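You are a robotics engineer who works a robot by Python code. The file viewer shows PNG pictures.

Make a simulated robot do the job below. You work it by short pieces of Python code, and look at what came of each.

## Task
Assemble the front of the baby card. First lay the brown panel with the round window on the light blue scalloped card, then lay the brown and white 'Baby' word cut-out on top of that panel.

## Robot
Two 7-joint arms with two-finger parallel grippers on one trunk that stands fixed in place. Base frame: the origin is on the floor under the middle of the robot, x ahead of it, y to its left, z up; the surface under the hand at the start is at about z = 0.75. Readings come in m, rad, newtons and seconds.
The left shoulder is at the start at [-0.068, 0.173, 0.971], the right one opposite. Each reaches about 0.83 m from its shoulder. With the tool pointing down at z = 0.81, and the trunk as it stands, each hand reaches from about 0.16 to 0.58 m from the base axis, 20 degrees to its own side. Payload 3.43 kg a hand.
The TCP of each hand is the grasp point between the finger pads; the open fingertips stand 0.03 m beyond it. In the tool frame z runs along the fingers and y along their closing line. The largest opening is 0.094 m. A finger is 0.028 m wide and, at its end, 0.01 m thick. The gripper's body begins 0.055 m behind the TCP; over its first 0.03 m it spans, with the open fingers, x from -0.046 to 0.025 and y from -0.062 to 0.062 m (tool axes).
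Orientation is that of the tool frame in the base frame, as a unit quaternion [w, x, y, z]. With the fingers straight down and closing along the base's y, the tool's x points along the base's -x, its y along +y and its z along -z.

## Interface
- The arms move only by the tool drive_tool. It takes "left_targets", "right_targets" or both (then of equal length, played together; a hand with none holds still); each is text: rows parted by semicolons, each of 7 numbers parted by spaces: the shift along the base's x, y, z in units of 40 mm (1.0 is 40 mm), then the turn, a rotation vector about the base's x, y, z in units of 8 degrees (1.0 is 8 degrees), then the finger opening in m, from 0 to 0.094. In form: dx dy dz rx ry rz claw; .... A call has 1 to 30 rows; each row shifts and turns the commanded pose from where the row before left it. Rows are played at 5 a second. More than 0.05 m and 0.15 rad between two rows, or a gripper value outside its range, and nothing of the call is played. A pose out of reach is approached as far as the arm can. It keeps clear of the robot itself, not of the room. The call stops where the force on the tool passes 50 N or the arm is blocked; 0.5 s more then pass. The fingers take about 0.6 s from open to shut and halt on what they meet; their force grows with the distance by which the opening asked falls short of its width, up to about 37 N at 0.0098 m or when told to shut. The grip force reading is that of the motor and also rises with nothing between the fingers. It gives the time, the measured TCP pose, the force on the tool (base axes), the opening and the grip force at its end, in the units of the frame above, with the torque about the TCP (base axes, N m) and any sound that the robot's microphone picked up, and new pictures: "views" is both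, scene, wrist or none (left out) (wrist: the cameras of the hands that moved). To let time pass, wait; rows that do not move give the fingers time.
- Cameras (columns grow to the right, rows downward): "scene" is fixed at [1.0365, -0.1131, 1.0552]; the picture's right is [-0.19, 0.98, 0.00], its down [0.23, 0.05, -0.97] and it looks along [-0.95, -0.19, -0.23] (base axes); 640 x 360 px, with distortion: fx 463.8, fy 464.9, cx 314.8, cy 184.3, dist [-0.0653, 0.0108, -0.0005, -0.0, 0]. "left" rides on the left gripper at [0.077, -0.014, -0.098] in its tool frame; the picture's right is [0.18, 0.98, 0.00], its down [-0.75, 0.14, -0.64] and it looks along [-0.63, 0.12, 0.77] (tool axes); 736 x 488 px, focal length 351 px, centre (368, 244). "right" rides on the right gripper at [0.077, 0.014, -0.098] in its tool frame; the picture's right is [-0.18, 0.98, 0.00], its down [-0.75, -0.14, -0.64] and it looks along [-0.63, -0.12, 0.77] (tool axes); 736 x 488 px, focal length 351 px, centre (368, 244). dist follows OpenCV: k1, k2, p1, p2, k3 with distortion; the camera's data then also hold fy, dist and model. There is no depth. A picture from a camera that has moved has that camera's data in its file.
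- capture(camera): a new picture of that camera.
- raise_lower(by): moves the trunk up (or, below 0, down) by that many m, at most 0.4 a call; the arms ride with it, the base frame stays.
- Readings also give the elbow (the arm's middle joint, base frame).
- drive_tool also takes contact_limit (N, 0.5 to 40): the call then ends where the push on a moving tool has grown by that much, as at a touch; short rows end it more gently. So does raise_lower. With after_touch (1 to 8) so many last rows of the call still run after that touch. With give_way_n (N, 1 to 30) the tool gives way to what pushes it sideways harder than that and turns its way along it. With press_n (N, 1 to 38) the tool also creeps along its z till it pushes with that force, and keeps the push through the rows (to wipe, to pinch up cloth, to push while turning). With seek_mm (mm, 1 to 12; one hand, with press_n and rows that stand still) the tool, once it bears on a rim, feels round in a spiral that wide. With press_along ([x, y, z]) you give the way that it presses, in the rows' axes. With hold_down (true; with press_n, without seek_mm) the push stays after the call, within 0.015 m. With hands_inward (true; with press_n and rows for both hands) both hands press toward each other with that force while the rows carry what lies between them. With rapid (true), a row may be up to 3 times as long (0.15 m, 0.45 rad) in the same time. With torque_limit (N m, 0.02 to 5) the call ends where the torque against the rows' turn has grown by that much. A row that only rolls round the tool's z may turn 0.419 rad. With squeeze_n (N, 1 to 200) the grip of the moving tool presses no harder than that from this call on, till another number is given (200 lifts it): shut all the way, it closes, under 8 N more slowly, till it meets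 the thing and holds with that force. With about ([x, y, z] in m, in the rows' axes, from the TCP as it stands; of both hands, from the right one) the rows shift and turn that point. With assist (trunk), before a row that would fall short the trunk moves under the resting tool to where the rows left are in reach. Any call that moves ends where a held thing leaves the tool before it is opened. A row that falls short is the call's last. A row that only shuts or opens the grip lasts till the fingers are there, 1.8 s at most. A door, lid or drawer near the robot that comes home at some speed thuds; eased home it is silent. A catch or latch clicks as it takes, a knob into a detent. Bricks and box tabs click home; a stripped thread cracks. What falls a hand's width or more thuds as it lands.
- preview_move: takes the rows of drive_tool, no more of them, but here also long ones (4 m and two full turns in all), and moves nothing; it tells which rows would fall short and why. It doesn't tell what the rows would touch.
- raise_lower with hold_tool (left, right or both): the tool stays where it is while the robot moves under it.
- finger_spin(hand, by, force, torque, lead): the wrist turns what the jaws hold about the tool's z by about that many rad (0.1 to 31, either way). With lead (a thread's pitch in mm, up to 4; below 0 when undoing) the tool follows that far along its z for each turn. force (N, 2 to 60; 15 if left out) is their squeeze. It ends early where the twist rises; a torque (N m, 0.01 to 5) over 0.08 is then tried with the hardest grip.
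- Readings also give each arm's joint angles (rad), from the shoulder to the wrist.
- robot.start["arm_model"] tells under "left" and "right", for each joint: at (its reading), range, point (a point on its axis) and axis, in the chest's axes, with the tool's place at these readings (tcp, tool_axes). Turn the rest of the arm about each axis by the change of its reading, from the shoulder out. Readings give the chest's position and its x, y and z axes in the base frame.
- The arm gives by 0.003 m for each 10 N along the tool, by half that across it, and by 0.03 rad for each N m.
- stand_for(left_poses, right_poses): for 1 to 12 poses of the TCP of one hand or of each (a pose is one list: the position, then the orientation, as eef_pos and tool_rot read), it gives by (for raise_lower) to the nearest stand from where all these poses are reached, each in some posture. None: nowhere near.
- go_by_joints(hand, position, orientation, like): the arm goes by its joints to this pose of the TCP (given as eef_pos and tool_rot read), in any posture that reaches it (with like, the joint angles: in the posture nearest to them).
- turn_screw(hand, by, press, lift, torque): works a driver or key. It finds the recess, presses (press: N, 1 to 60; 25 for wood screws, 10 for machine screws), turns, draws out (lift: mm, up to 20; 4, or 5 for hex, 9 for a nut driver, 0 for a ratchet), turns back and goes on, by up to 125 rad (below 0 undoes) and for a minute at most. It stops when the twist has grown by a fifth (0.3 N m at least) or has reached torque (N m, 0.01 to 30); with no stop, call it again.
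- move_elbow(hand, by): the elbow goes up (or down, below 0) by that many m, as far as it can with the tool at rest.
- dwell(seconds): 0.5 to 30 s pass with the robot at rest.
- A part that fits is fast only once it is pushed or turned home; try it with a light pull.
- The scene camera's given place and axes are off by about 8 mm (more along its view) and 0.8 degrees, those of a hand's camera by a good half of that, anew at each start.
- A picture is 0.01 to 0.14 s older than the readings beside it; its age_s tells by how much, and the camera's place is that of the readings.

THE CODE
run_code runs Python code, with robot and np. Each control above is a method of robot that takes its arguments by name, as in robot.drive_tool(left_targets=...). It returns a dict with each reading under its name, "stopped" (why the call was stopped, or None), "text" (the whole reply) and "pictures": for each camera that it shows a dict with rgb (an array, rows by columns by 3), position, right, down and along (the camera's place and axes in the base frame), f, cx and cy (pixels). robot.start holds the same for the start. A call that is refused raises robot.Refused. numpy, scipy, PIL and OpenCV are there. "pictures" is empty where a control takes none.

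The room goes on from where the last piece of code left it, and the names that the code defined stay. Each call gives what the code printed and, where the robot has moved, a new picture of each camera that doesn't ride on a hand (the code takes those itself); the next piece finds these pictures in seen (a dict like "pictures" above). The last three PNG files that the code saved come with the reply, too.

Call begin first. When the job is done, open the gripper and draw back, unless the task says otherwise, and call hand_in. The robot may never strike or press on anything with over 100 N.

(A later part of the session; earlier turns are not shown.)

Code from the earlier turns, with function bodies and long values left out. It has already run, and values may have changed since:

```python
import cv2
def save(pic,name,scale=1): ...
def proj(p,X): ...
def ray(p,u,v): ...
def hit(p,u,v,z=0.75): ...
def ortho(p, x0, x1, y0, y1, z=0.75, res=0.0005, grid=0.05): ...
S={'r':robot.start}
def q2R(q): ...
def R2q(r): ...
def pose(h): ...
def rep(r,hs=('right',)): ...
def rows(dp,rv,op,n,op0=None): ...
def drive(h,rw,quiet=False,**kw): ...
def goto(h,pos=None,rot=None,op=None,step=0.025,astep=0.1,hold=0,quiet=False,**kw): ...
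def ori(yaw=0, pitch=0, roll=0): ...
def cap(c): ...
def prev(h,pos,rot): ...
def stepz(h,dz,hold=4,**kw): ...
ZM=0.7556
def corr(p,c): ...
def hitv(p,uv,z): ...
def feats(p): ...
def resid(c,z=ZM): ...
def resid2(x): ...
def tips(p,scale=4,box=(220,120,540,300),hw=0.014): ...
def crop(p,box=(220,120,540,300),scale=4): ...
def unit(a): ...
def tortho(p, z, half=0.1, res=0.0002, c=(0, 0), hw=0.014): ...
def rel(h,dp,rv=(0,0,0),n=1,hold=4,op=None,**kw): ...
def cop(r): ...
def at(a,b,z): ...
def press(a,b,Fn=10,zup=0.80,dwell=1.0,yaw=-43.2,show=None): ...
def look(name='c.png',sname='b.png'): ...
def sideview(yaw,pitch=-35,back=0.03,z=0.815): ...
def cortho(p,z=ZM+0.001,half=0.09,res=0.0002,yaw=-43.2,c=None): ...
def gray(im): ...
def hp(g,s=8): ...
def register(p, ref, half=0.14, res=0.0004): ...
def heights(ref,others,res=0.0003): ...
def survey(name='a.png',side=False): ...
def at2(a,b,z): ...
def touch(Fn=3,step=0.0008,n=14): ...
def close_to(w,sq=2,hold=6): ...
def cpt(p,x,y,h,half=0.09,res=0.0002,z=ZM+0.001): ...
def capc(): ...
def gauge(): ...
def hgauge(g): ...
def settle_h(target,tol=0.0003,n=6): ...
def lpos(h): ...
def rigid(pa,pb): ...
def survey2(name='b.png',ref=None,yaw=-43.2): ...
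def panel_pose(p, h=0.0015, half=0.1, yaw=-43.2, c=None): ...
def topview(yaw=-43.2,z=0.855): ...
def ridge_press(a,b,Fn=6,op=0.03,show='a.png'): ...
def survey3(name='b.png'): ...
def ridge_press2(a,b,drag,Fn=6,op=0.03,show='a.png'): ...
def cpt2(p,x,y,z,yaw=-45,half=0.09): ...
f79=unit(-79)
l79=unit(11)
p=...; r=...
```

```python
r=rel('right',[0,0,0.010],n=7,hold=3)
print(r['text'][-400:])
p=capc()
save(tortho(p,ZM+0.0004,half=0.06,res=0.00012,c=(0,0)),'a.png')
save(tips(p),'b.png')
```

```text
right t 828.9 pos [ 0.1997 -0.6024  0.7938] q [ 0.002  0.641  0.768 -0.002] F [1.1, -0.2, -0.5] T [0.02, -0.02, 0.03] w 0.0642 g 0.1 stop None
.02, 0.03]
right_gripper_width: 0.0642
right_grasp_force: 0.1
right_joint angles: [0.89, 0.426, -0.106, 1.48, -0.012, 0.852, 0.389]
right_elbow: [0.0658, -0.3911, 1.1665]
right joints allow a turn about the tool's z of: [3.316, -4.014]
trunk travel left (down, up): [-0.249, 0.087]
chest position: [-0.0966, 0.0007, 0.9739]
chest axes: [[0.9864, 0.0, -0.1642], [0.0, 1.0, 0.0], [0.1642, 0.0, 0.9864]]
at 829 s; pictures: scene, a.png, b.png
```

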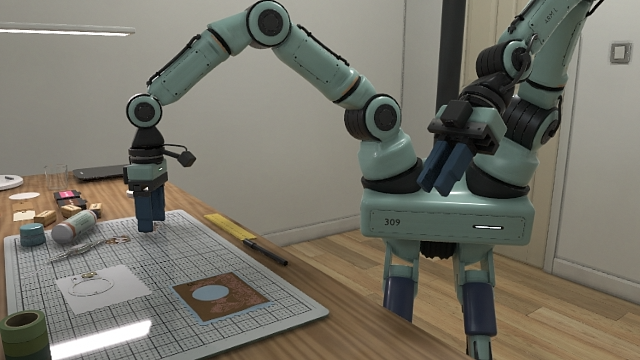

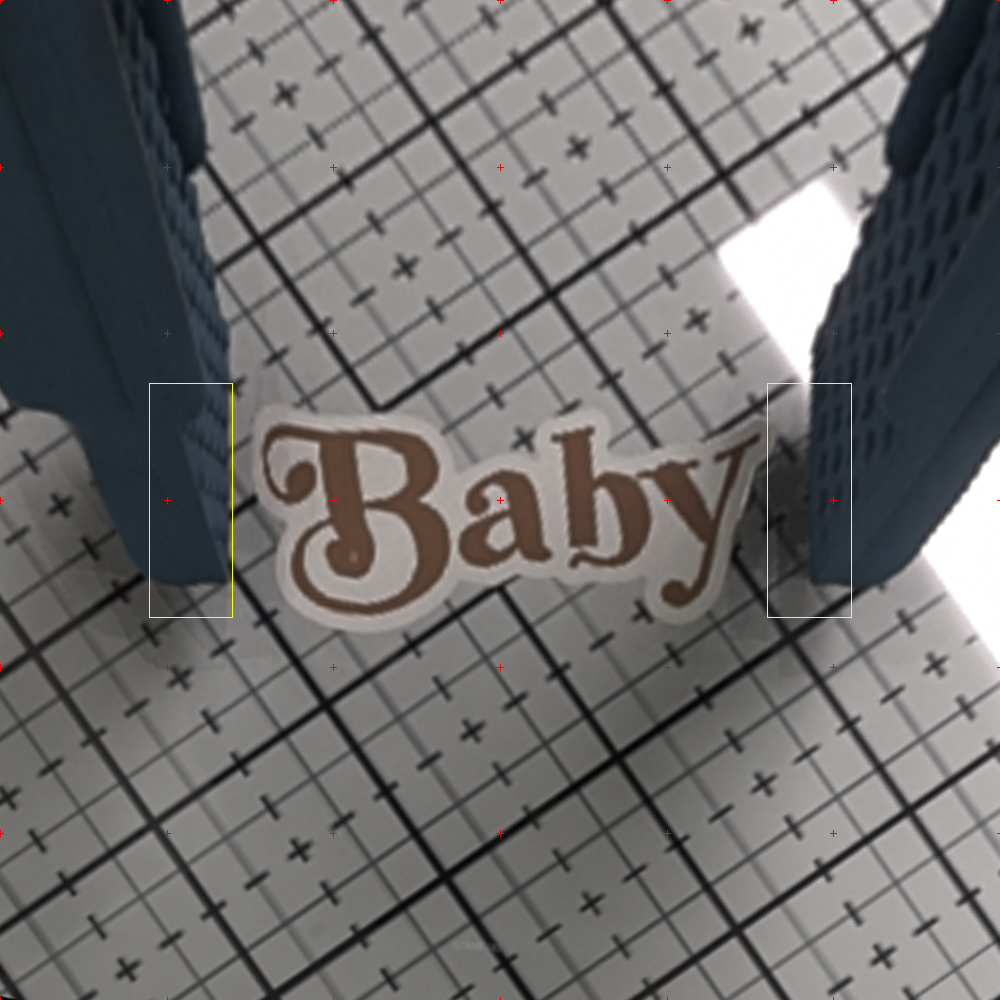

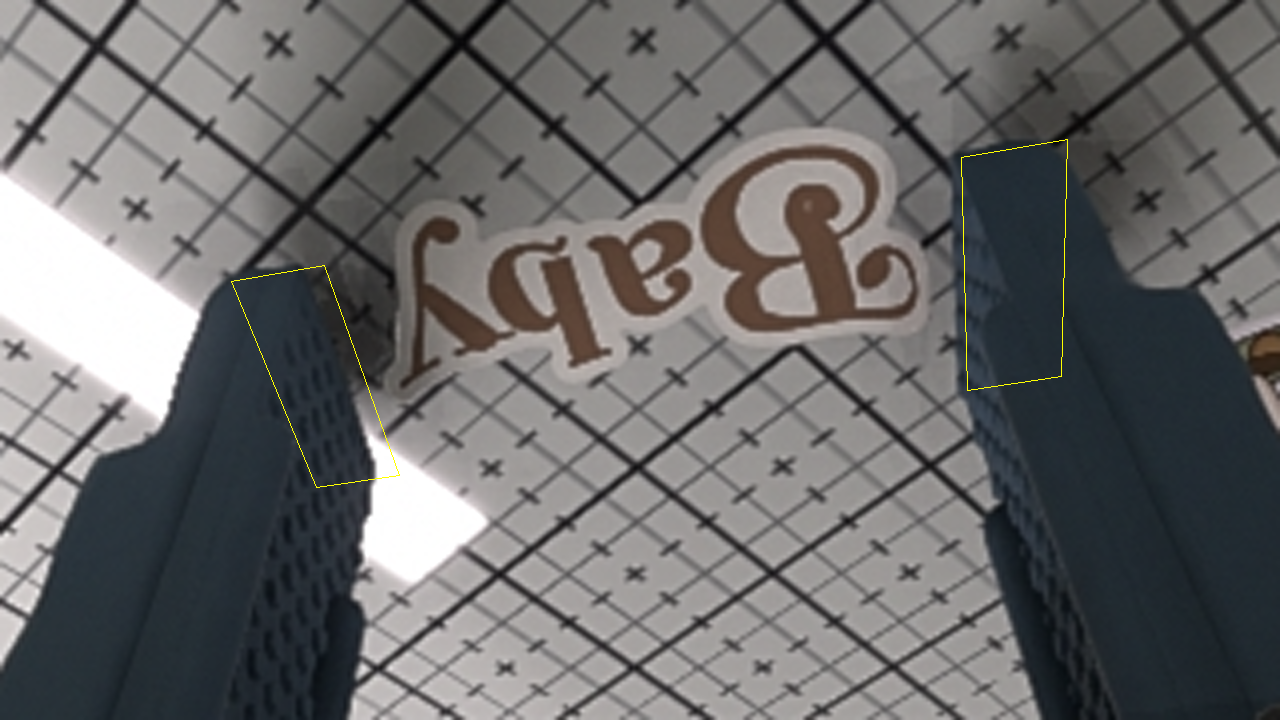

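```python
r=rel('right',[0,0,0.0],n=1,hold=3,op=0.075,squeeze_n=200)
p=capc()
save(tortho(p,ZM+0.0004,half=0.06,res=0.00012,c=(0,0)),'a.png')
pos,_=pose('right');PB=pos[:2].copy()
r=goto('right',np.r_[PB+unit(-80)*0.004,0.816],ori(-80,8),op=0.094,step=0.012,hold=4)
p=capc();pb4=p
im=cortho(p,ZM+0.0004,half=0.06,res=0.0001,yaw=-80,c=PB)
save(im,'b.png')
sc=cap('scene');save(cv2.resize(sc['rgb'][205:250,110:180],None,fx=14,fy=14,interpolation=cv2.INTER_CUBIC),'c.png')
```

```text
right t 830.1 pos [ 0.1997 -0.6025  0.7939] q [ 0.002  0.641  0.768 -0.002] F [-0.5, 0.2, 0.4] T [-0.01, 0.02, 0.0] w 0.0753 g 0.1 stop None
right t 831.4 pos [ 0.2019 -0.6067  0.8154] q [-0.056  0.644  0.762  0.046] F [0.8, 0.5, -0.4] T [-0.03, -0.02, 0.0] w 0.0941 g 0.1 stop None
at 831 s; pictures: scene, a.png, b.png, c.png
```

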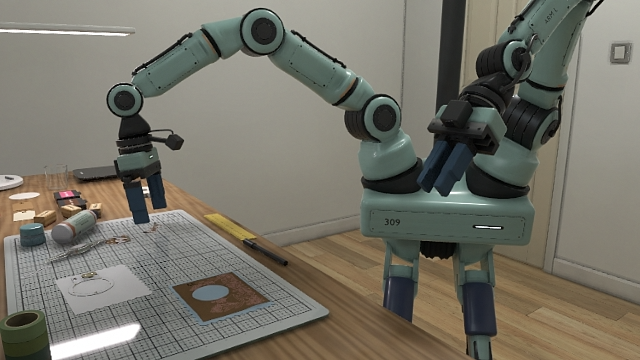

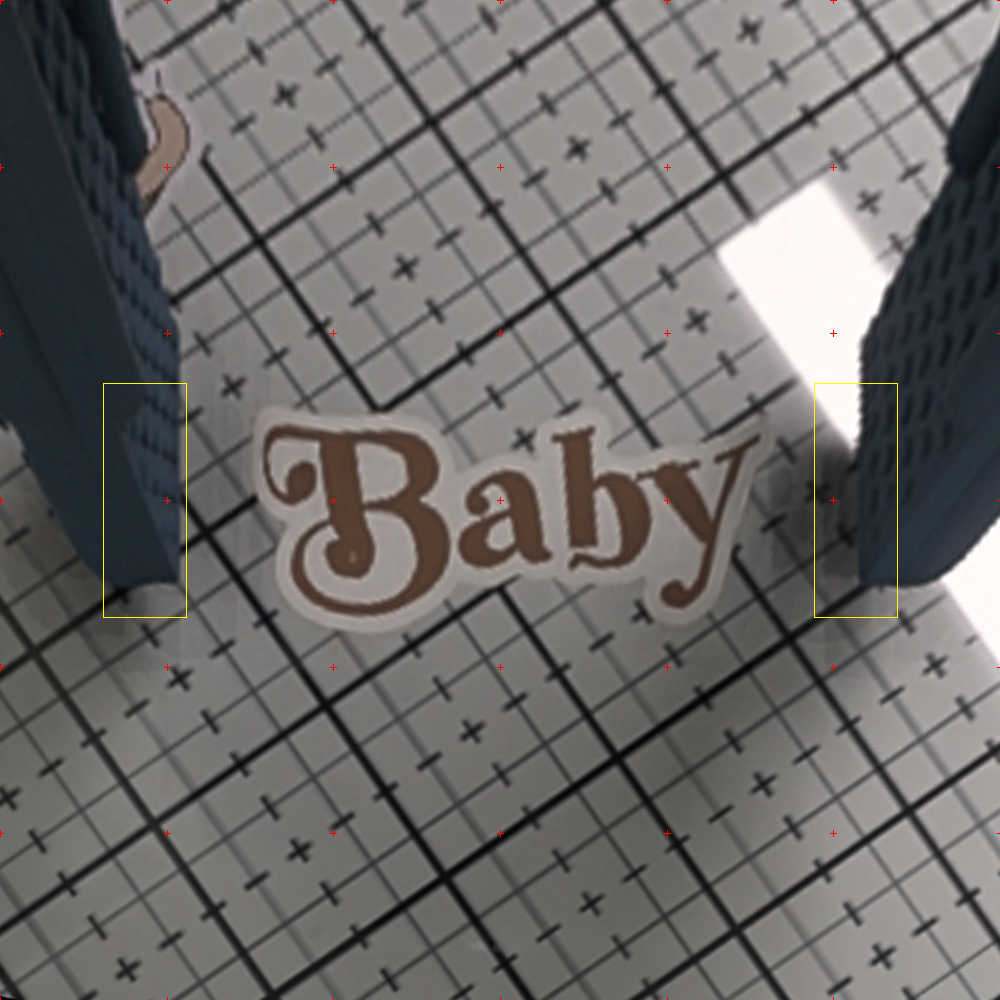

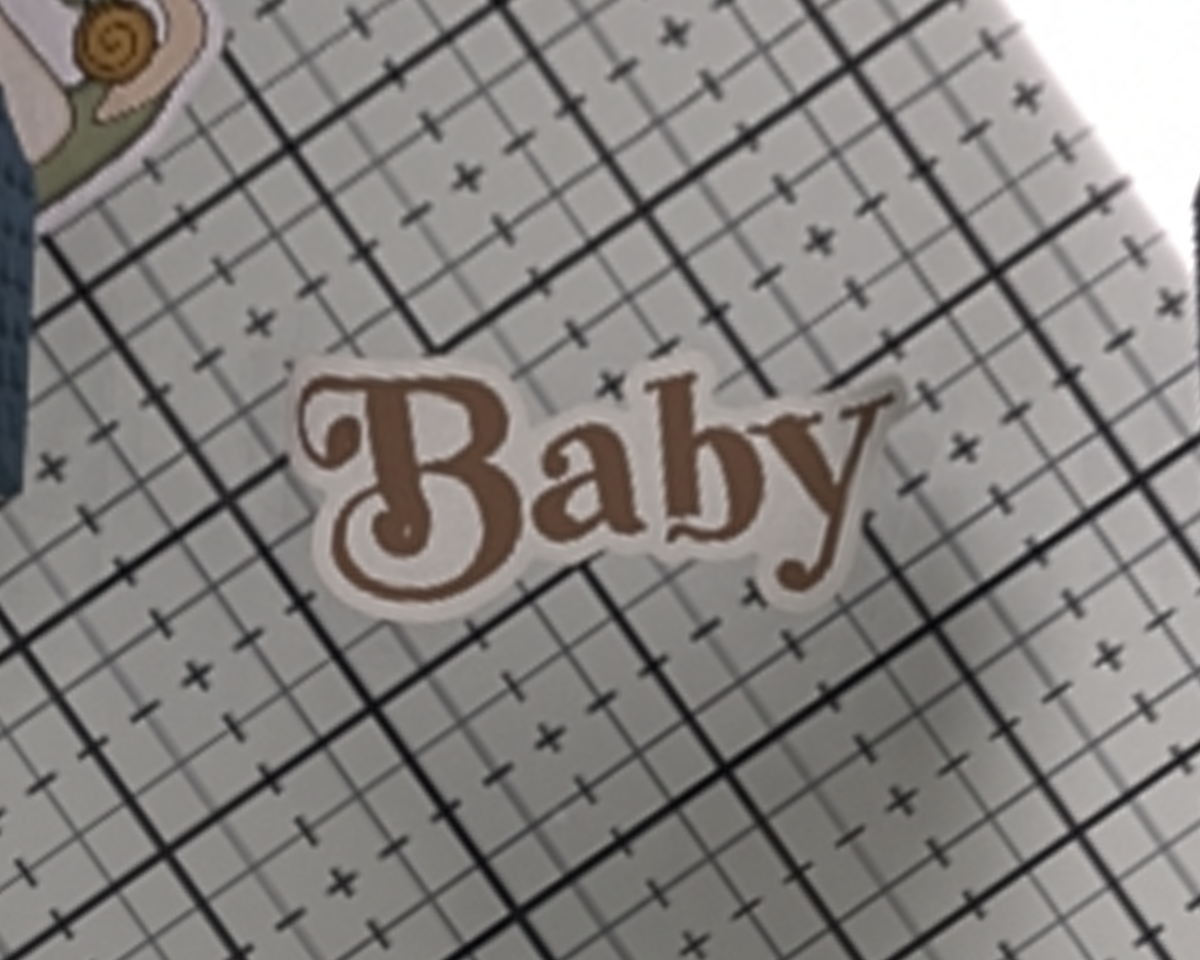

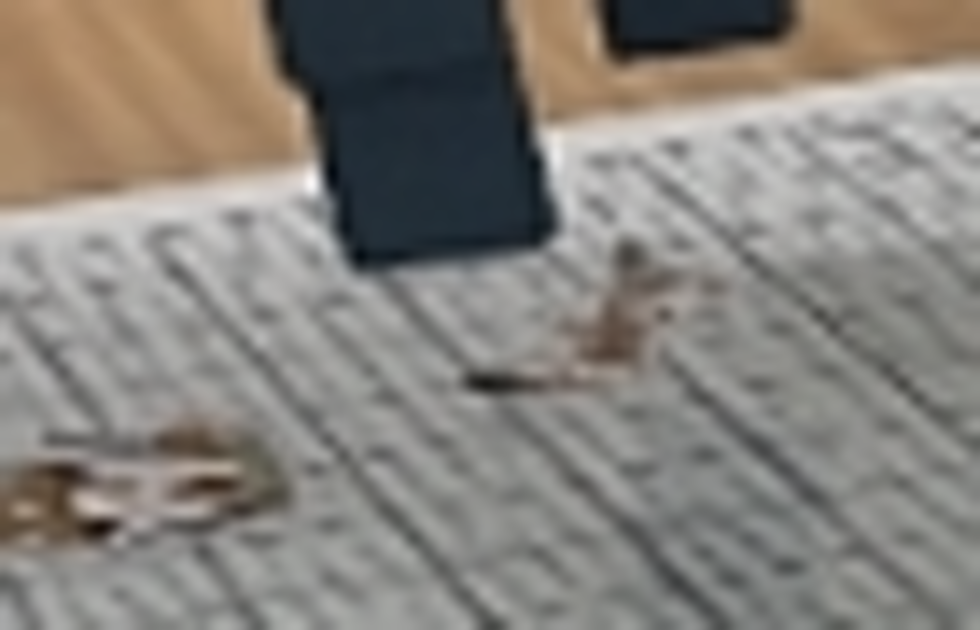

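```python
PC=PB.copy()
f80=unit(-80);l80=unit(10)
def bviews(z=0.815):
    V=[]
    for (da,db,pitch) in [(0.03,0.0,12),(-0.045,0.0,0),(0.0,0.025,5),(0.0,-0.025,5)]:
        goto('right',np.r_[PC+f80*da+l80*db,z],ori(-80,pitch),op=0.094,step=0.015,hold=4,quiet=True)
        V.append(capc())
    return V
V=bviews()
Vr=[V[0]]+[register(v,V[0],half=0.10) for v in V[1:]]
ims=[cortho(v,ZM+0.0005,half=0.05,res=0.000167,yaw=-80)[90:390] for v in Vr]
save(np.vstack([np.hstack(ims[:2]),np.hstack(ims[2:])]),'a.png')
print([np.round(v['position']-np.r_[PC,ZM],3) for v in Vr])
```

```text
reg n 183 med 0.02 [ 1.8  1.6 -0.6 -0.4 -1.3 -0.5]
reg n 225 med 0.02 [-0.9  0.3  0.3  0.9 -0.4 -1.4]
reg n 271 med 0.02 [-0.5 -0.6  0.6 -0.1 -1.  -0.7]
[array([0.003, 0.031, 0.17 ]), array([-0.011,  0.124,  0.157]), array([0.022, 0.079, 0.16 ]), array([-0.028,  0.068,  0.164])]
at 838 s; pictures: scene, a.png
```

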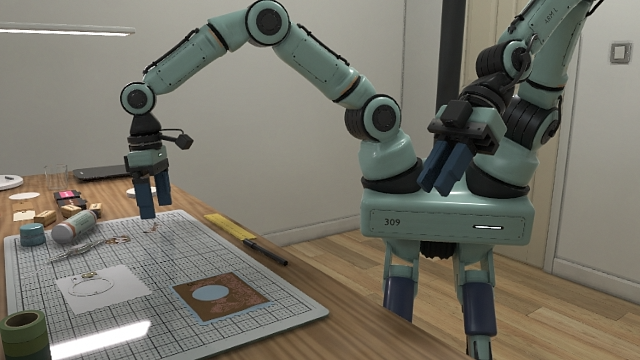

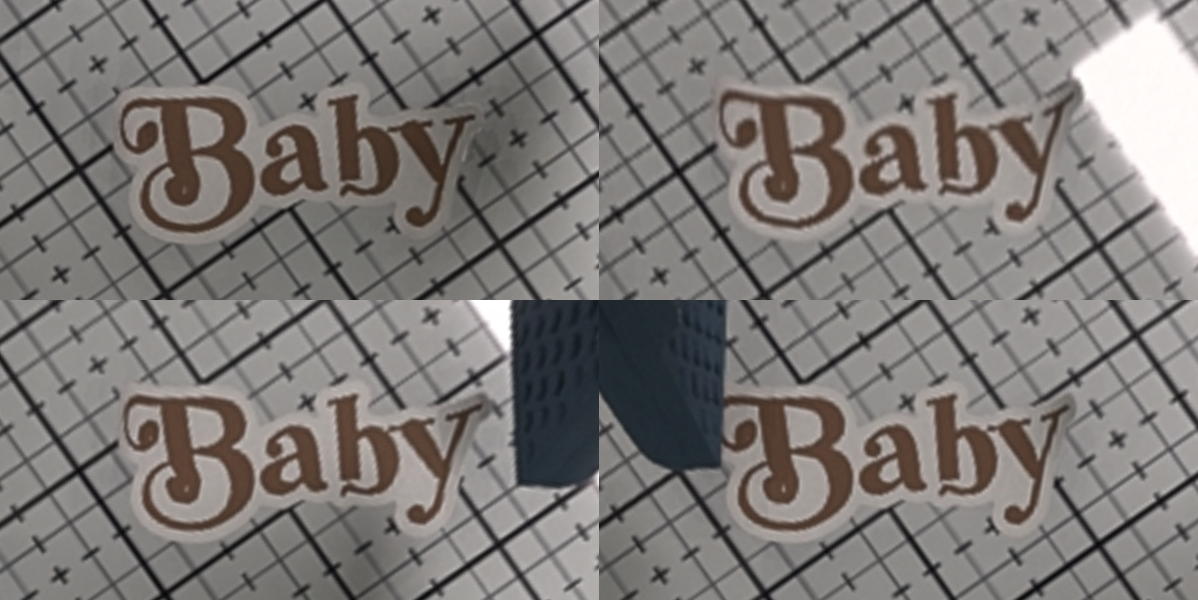

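```python
def bheights(Vr,yaw=-80,c=None,z0=ZM,sig=9,res=0.00015,half=0.045):
    zs=np.arange(-0.001,0.012,0.00025);sc=[]
    def feat(I):
        I=I.astype(np.float32);return hp(I[...,0]-I[...,2],9)
    for z in zs:
        g0=feat(cortho(Vr[0],z0+z,half=half,res=res,yaw=yaw,c=c));t=0
        for o in Vr[1:]:
            g1=feat(cortho(o,z0+z,half=half,res=res,yaw=yaw,c=c))
            b=lambda a:cv2.GaussianBlur(a,(0,0),sig)
            t=t+b(g0*g1)/np.sqrt(b(g0*g0)*b(g1*g1)+1e-3)
        sc.append(t/(len(Vr)-1))
    sc=np.array(sc);H=zs[sc.argmax(0)];Q=sc.max(0)
    im=cv2.resize(cortho(Vr[0],z0+0.0005,half=half,res=res,yaw=yaw,c=c),None,fx=2,fy=2)
    for r_ in range(10,H.shape[0],18):
        for c_ in range(10,H.shape[1],22):
            if Q[r_,c_]>0.75: cv2.putText(im,'%.1f'%(H[r_,c_]*1000),(2*c_-14,2*r_+5),0,0.5,(255,255,0),1,cv2.LINE_AA)
    return im
im=bheights(Vr[:3]);save(im[250:800],'a.png')
```

```text
at 838 s; pictures: a.png
```

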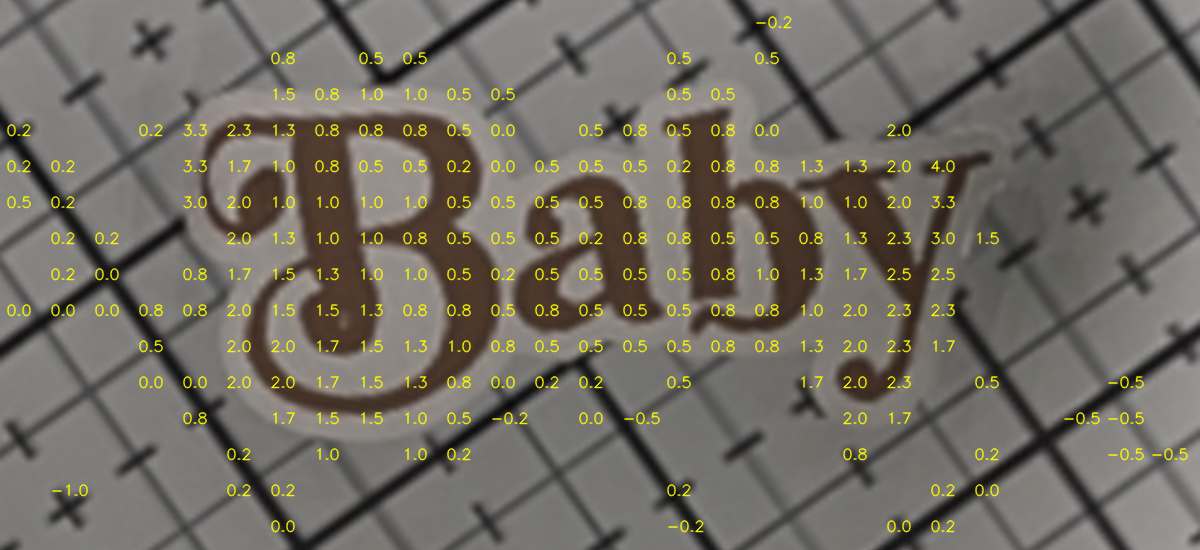

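```python
WB=PC+f80*(0.000)+l80*(0.0005)
r=goto('right',np.r_[WB,0.806],ori(-80),op=0.030,step=0.008,hold=6)
r=goto('right',np.r_[WB,0.7945],ori(-80),op=0.030,step=0.004,hold=4)
p=capc()
save(tortho(p,ZM+0.0004,half=0.05,res=0.000125,c=(0,0)),'a.png')
r=rel('right',[0,0,-0.004],n=4,hold=3)
r=touch(Fn=2.5,step=0.0007,n=14)
r=robot.dwell(seconds=1.0);S['r']=r;rep(r);cop(r)
p=capc()
save(tortho(p,ZM+0.0004,half=0.05,res=0.000125,c=(0,0)),'b.png')
```

```text
right t 840.1 pos [ 0.2006 -0.6027  0.8077] q [-0.003  0.642  0.767 -0.001] F [-0.6, 1.0, -0.4] T [-0.02, -0.03, 0.0] w 0.0299 g 0.0 stop None
right t 841.8 pos [ 0.198  -0.6028  0.7923] q [0.004 0.642 0.767 0.   ] F [0.0, 0.0, -0.1] T [-0.01, -0.02, 0.01] w 0.0299 g 0.1 stop None
right t 843.3 pos [ 0.2009 -0.6021  0.7888] q [0.004 0.642 0.767 0.   ] F [0.0, 0.6, 0.1] T [0.01, 0.01, 0.0] w 0.0299 g 0.0 stop None
right t 848.7 pos [ 0.2009 -0.6022  0.7868] q [0.004 0.642 0.767 0.   ] F [0.1, 0.0, 3.7] T [0.01, 0.04, -0.03] w 0.0299 g 0.3 stop None
right t 849.7 pos [ 0.2009 -0.6022  0.7868] q [0.004 0.642 0.767 0.   ] F [-1.0, 1.0, 3.9] T [0.01, 0.01, 0.0] w 0.03 g 0.4 stop None
  Fz 3.9  cop fwd 0.0058 left 0.0040
at 850 s; pictures: scene, a.png, b.png
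```

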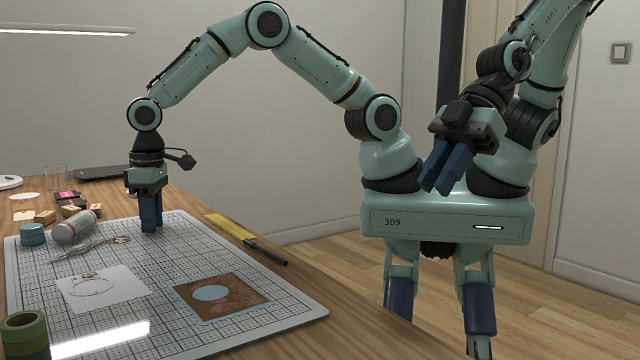

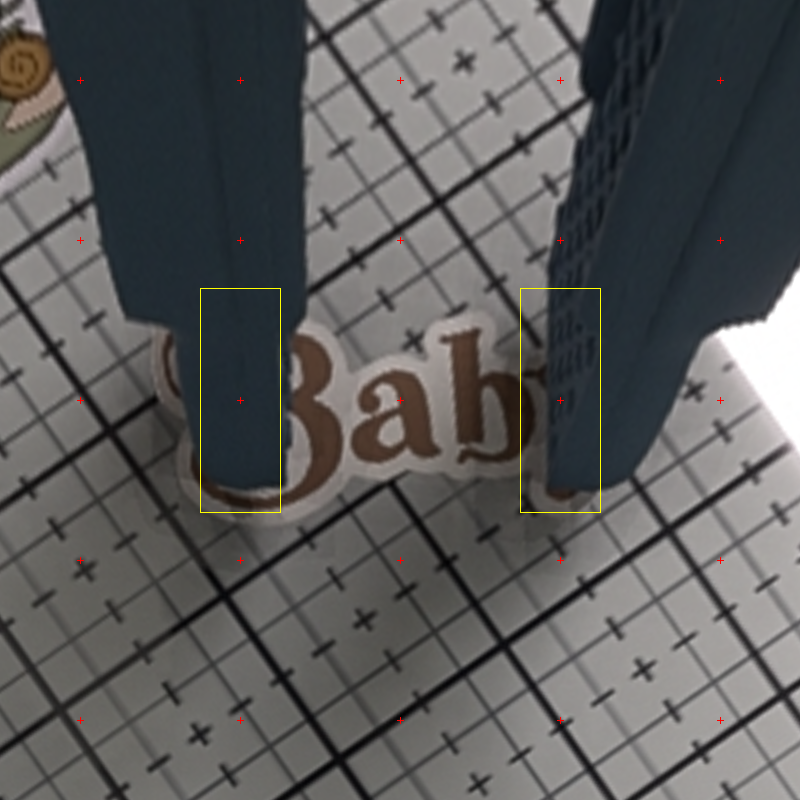

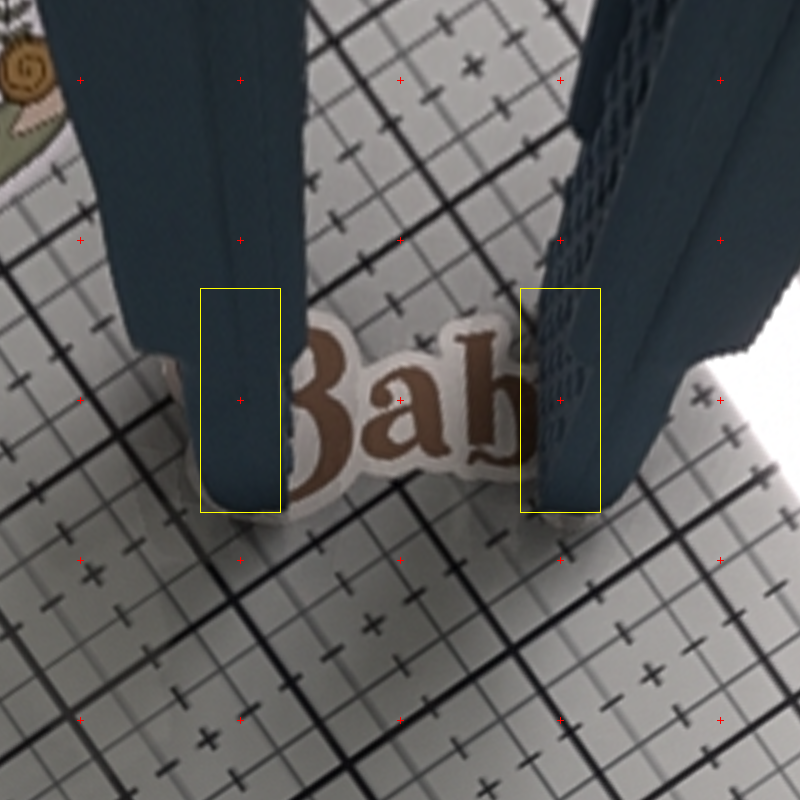

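```python
ims=[]
for w in [0.034,0.038,0.042,0.046]:
    r=close_to(w,sq=10,hold=4)
    p=capc();ims.append(tortho(p,ZM+0.0004,half=0.05,res=0.000167,c=(0,0))[150:450])
save(np.vstack([np.hstack(ims[:2]),np.hstack(ims[2:])]),'a.png')
```

```text
right t 850.9 pos [ 0.2011 -0.6022  0.7869] q [0.004 0.642 0.766 0.   ] F [0.5, 0.2, 2.4] T [-0.01, 0.01, -0.03] w 0.0335 g 0.0 stop None
right t 852.1 pos [ 0.2011 -0.6023  0.7868] q [0.004 0.642 0.766 0.   ] F [-0.2, -0.1, 3.6] T [-0.02, 0.03, -0.01] w 0.0376 g 0.0 stop None
right t 853.5 pos [ 0.201  -0.6022  0.7871] q [0.004 0.642 0.766 0.   ] F [-0.9, -0.3, 2.1] T [0.01, 0.0, -0.02] w 0.0417 g 0.1 stop None
right t 854.7 pos [ 0.2005 -0.6014  0.7872] q [0.004 0.642 0.766 0.   ] F [0.3, -0.8, 0.6] T [0.02, 0.01, 0.02] w 0.046 g 0.1 stop None
at 855 s; pictures: scene, a.png
```

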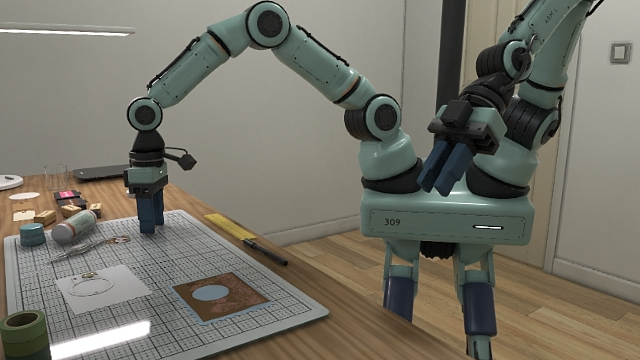

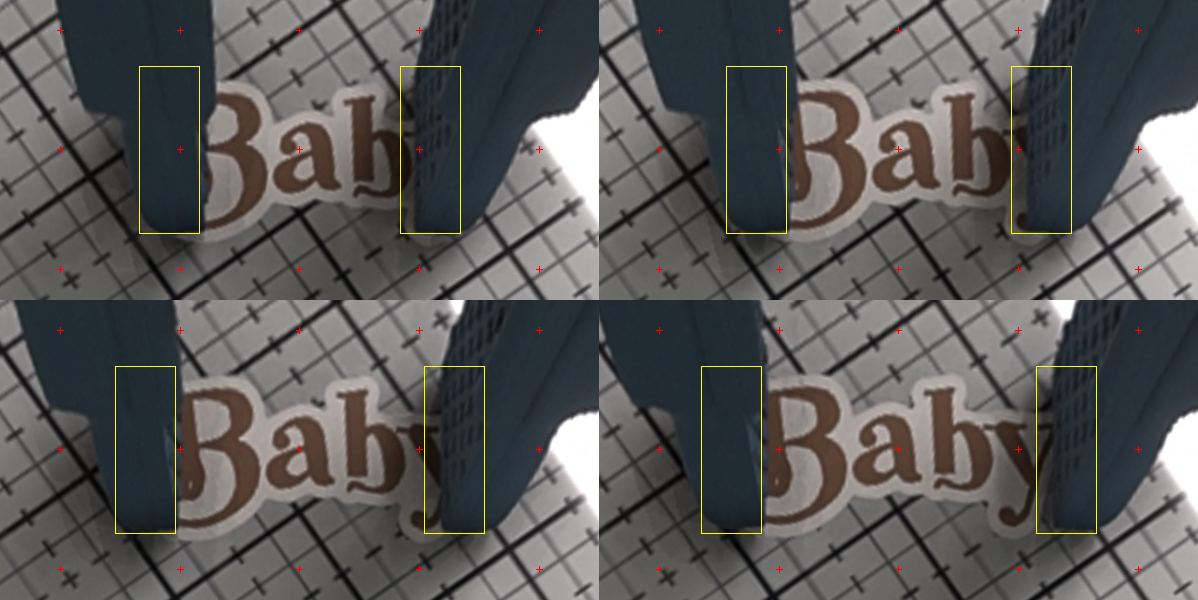

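```python
r=touch(Fn=4.5,step=0.0006,n=10)
r=robot.dwell(seconds=2.0);S['r']=r;rep(r);cop(r)
p=capc();save(tortho(p,ZM+0.0004,half=0.05,res=0.000125,c=(0,0)),'a.png')
r=rel('right',[0,0,0.016],n=8,hold=2)
p=capc();save(tortho(p,ZM+0.0004,half=0.05,res=0.000125,c=(0,0)),'b.png')
```

```text
right t 855.6 pos [ 0.2008 -0.6023  0.7871] q [0.006 0.643 0.766 0.   ] F [-1.2, 0.3, 4.8] T [-0.02, 0.03, 0.0] w 0.046 g 0.1 stop None
right t 857.6 pos [ 0.2008 -0.6023  0.7871] q [0.006 0.643 0.766 0.   ] F [-0.1, -0.6, 4.6] T [0.0, -0.02, 0.02] w 0.046 g 0.2 stop None
  Fz 4.6  cop fwd -0.0033 left 0.0054
right t 859.7 pos [ 0.199  -0.6026  0.8006] q [0.004 0.642 0.767 0.   ] F [0.7, -0.2, 0.4] T [0.0, 0.01, 0.0] w 0.0458 g 0.1 stop None
at 860 s; pictures: scene, a.png, b.png
```

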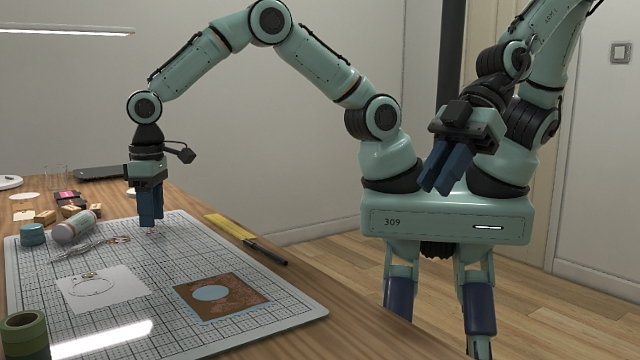

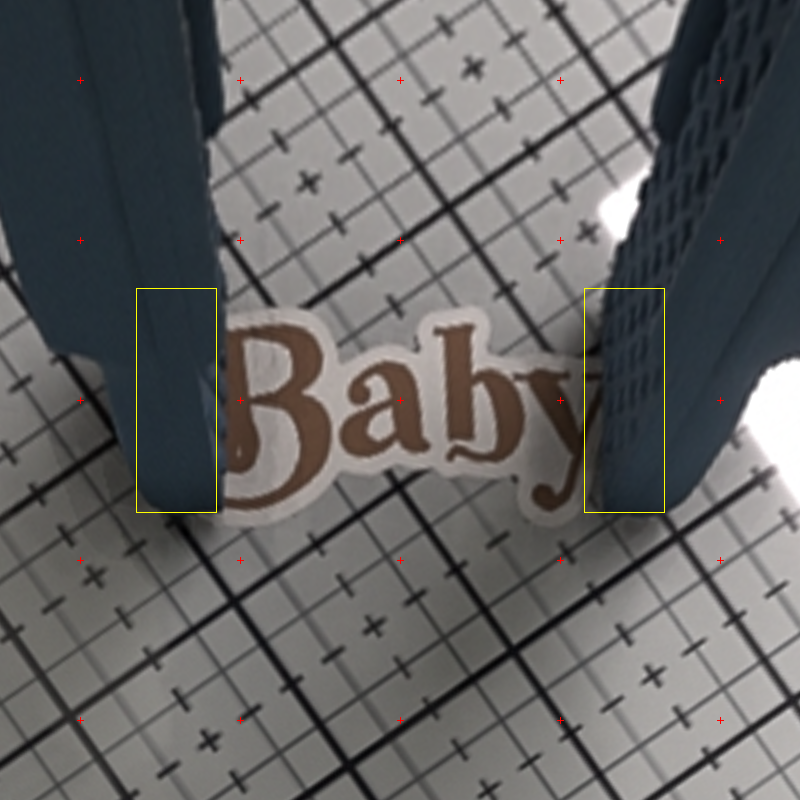

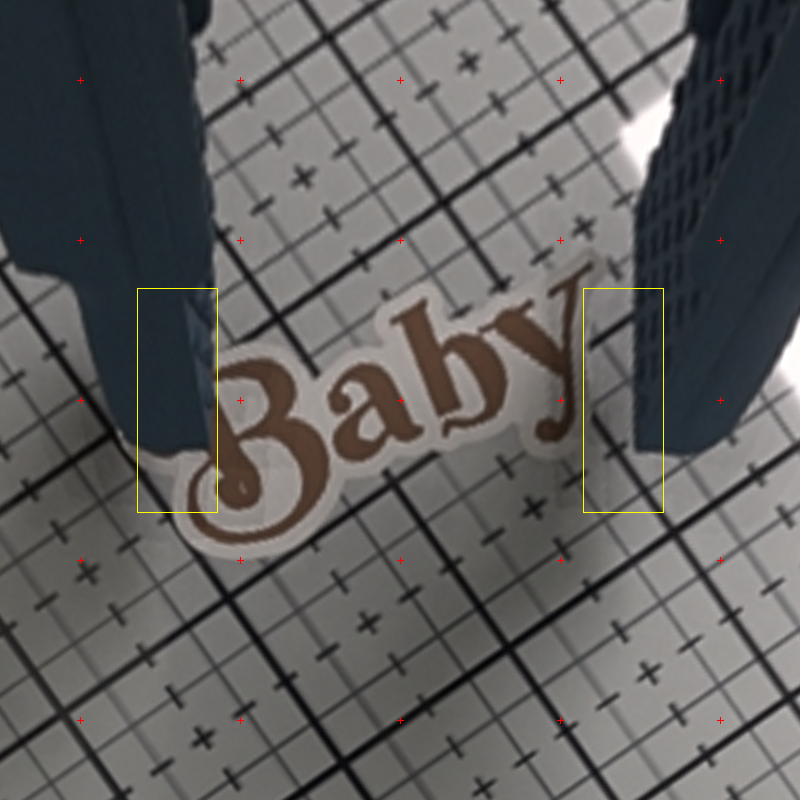

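```python
r=rel('right',[0,0,0.014],n=3,hold=1,op=0.094,squeeze_n=200)
V=bviews()
Vr=[V[0]]+[register(v,V[0],half=0.10) for v in V[1:]]
ims=[cortho(v,ZM+0.0005,half=0.05,res=0.000167,yaw=-62)[90:390] for v in Vr]
save(np.vstack([np.hstack(ims[:2]),np.hstack(ims[2:])]),'a.png')
im=bheights(Vr[:3],yaw=-62);save(im[200:800],'b.png')
```

```text
right t 861.0 pos [ 0.1994 -0.6021  0.8152] q [0.004 0.642 0.767 0.   ] F [0.8, 0.3, 0.6] T [0.0, 0.03, 0.0] w 0.0937 g 0.2 stop None
reg n 171 med 0.02 [ 0.4 -0.7 -1.8  0.7  0.8 -2.9]
reg n 222 med 0.02 [-0.1  0.4 -0.7  0.1  1.5 -1.3]
reg n 265 med 0.01 [-0.   0.3 -1.8  1.5 -0.9 -1.8]
at 868 s; pictures: scene, a.png, b.png
```

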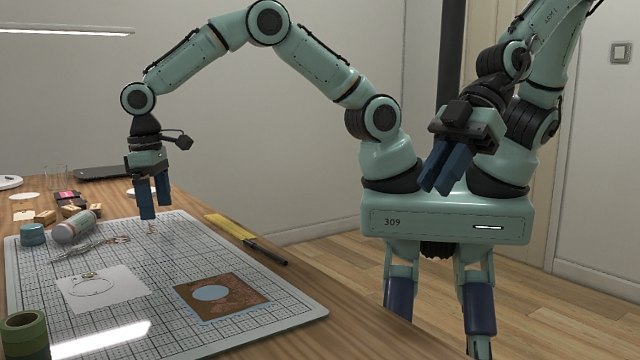

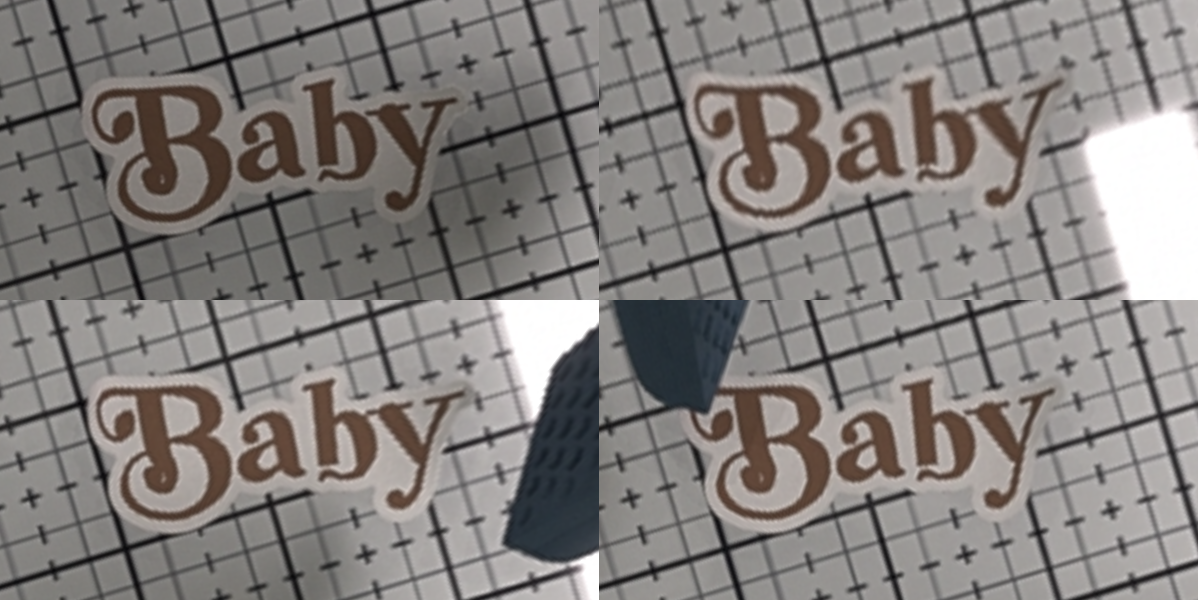

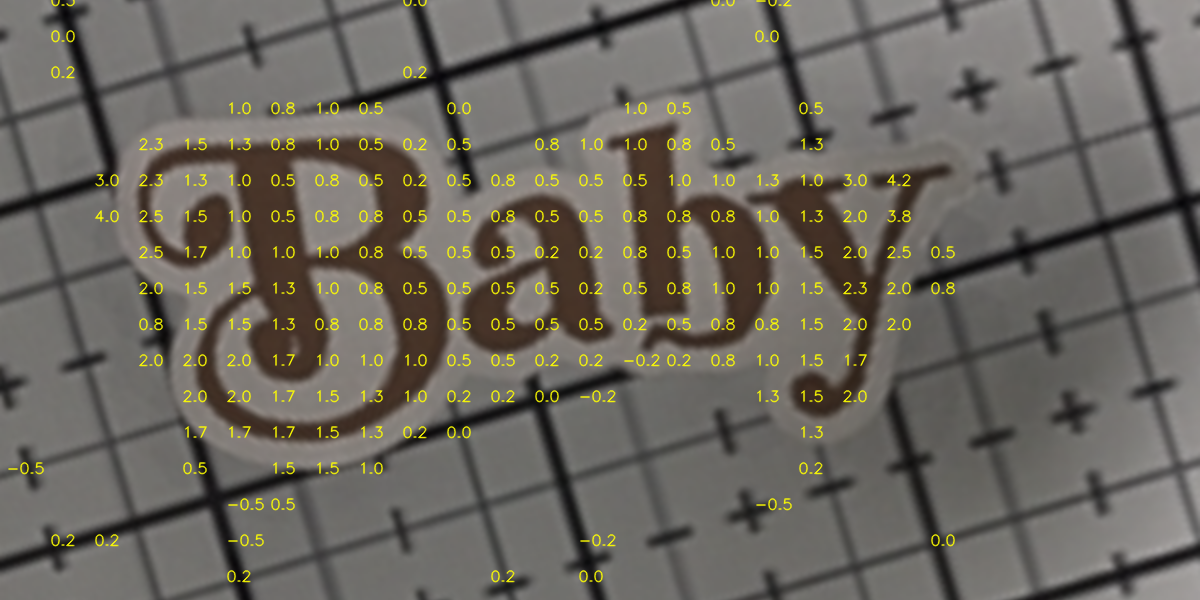

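```python
f62=unit(-62);l62=unit(28)
GB=PC+f62*(0.0003)+l62*0.0140
print(prev('right',np.r_[GB,0.795],ori(30.5)))
r=goto('right',np.r_[GB,0.825],ori(30.5),op=0.042,step=0.012,astep=0.12,hold=4)
r=goto('right',np.r_[GB,0.7955],ori(30.5),op=0.042,step=0.005,hold=4)
p=capc()
save(tortho(p,ZM+0.0004,half=0.06,res=0.00012,c=(-0.005,0)),'a.png')
save(p['rgb'],'b.png')
```

```text
every row is in reach
None
right t 872.2 pos [ 0.2089 -0.5966  0.8258] q [-0.001 -0.264  0.965  0.002] F [0.7, 0.1, 0.0] T [0.01, 0.01, 0.0] w 0.0421 g 0.0 stop None
right t 874.5 pos [ 0.2129 -0.5958  0.795 ] q [-0.001 -0.264  0.965  0.002] F [0.3, 0.4, 0.2] T [0.01, 0.03, 0.02] w 0.0421 g 0.1 stop None
at 875 s; pictures: scene, a.png, b.png
```

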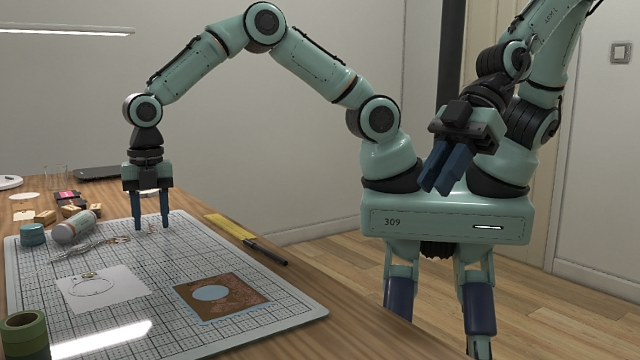

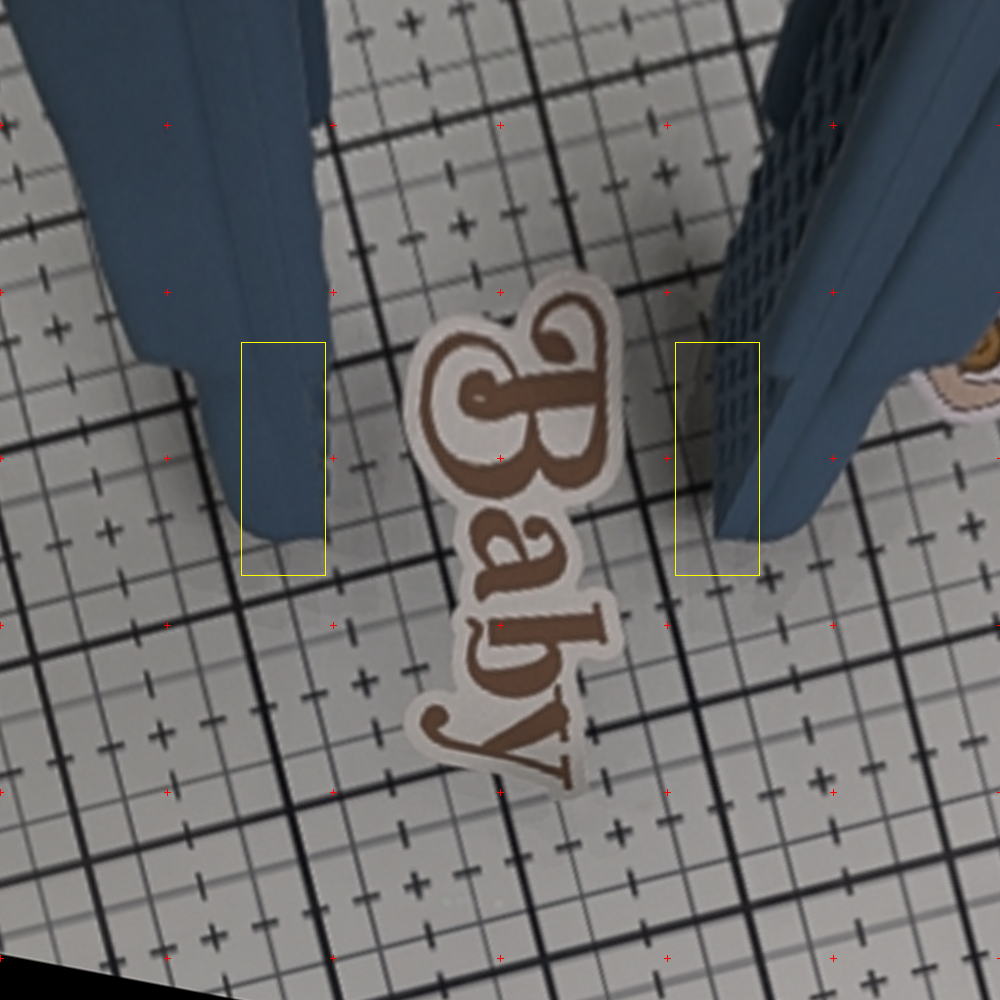

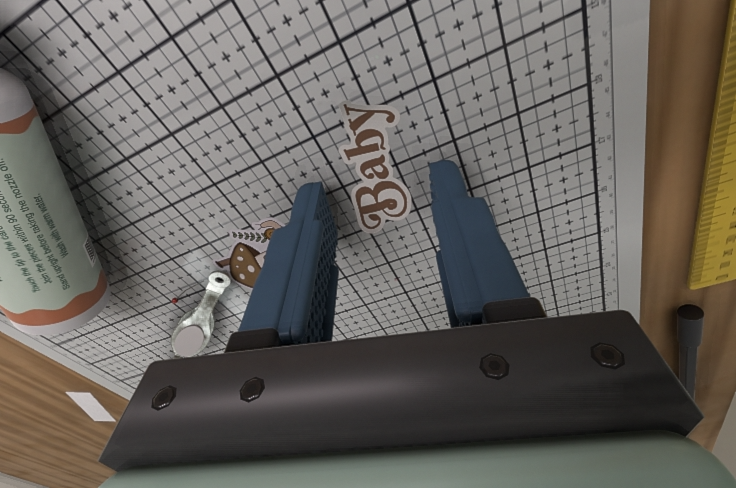

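```python
r=rel('right',[0,0,-0.006],n=4,hold=3)
r=touch(Fn=2.5,step=0.0007,n=14)
r=robot.dwell(seconds=1.0);S['r']=r;rep(r);cop(r)
def bview():
    p=capc();return tortho(p,ZM+0.0004,half=0.045,res=0.00012,c=(-0.008,0))[:,125:625]
ims=[bview()]
for w in [0.0365,0.0330]:
    r=close_to(w,sq=3,hold=6);ims.append(bview())
    if r['right_grasp_force']>0.8: break
save(np.hstack(ims),'a.png')
```

```text
right t 876.0 pos [ 0.2139 -0.5952  0.7872] q [-0.001 -0.264  0.965  0.002] F [-0.7, -0.4, 0.1] T [0.01, 0.02, 0.0] w 0.0421 g 0.1 stop None
right t 881.4 pos [ 0.2155 -0.5966  0.7857] q [-0.001 -0.264  0.965  0.001] F [-0.4, -0.2, 2.7] T [-0.06, -0.03, 0.02] w 0.0421 g 0.0 stop None
right t 882.4 pos [ 0.2155 -0.5966  0.7857] q [-0.001 -0.264  0.965  0.001] F [0.3, 0.2, 1.6] T [-0.05, -0.03, 0.02] w 0.0421 g 0.1 stop None
  Fz 1.6  cop fwd -0.0065 left -0.0369
right t 884.2 pos [ 0.2155 -0.5963  0.7857] q [ 0.    -0.264  0.964  0.   ] F [-0.4, 0.1, 2.3] T [0.06, 0.02, 0.01] w 0.036 g 0.0 stop None
right t 885.6 pos [ 0.2155 -0.5962  0.7857] q [ 0.    -0.264  0.964  0.   ] F [-0.6, -0.7, 3.8] T [0.0, 0.01, 0.02] w 0.0336 g 2.2 stop None
at 886 s; pictures: scene, a.png
```

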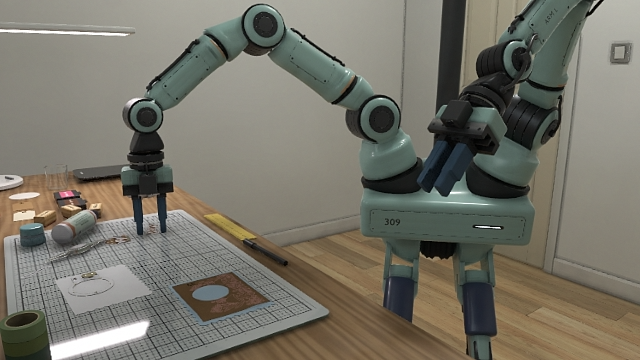

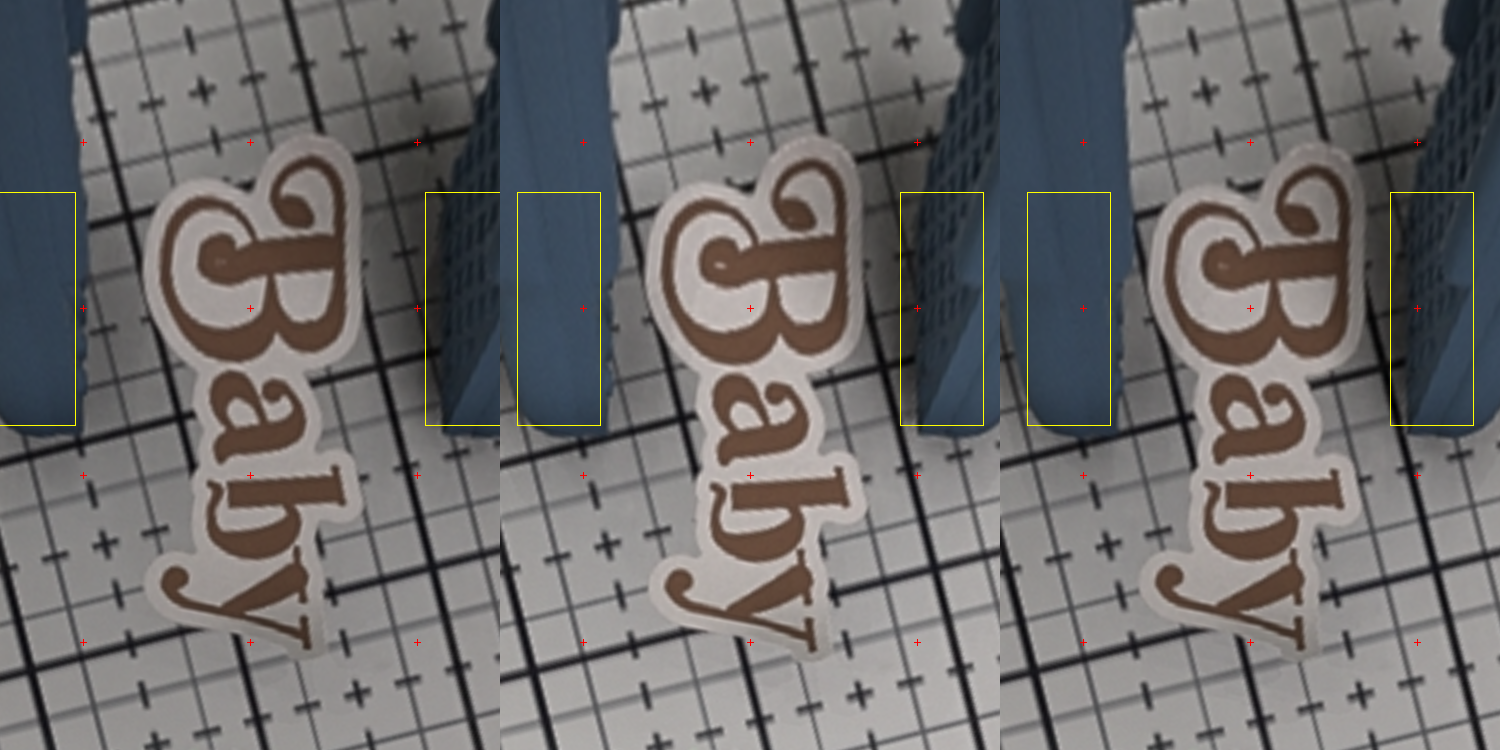

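```python
r=rel('right',[0,0,0.004],n=4,hold=3)
ims=[bview()]
if r['right_gripper_width']>0.0325:
    r=rel('right',[0,0,0.005],n=4,hold=3)
    ims.append(bview())
save(np.hstack(ims),'a.png')
p=capc();save(tips(p),'b.png')
```

```text
right t 887.1 pos [ 0.2153 -0.596   0.7887] q [ 0.    -0.264  0.964  0.   ] F [0.0, -0.4, 0.5] T [-0.02, 0.04, -0.01] w 0.0334 g 1.6 stop None
right t 888.6 pos [ 0.2146 -0.5963  0.7934] q [ 0.    -0.264  0.964  0.   ] F [1.4, 0.4, 0.7] T [-0.03, 0.0, 0.01] w 0.0334 g 1.5 stop None
at 889 s; pictures: scene, a.png, b.png
```

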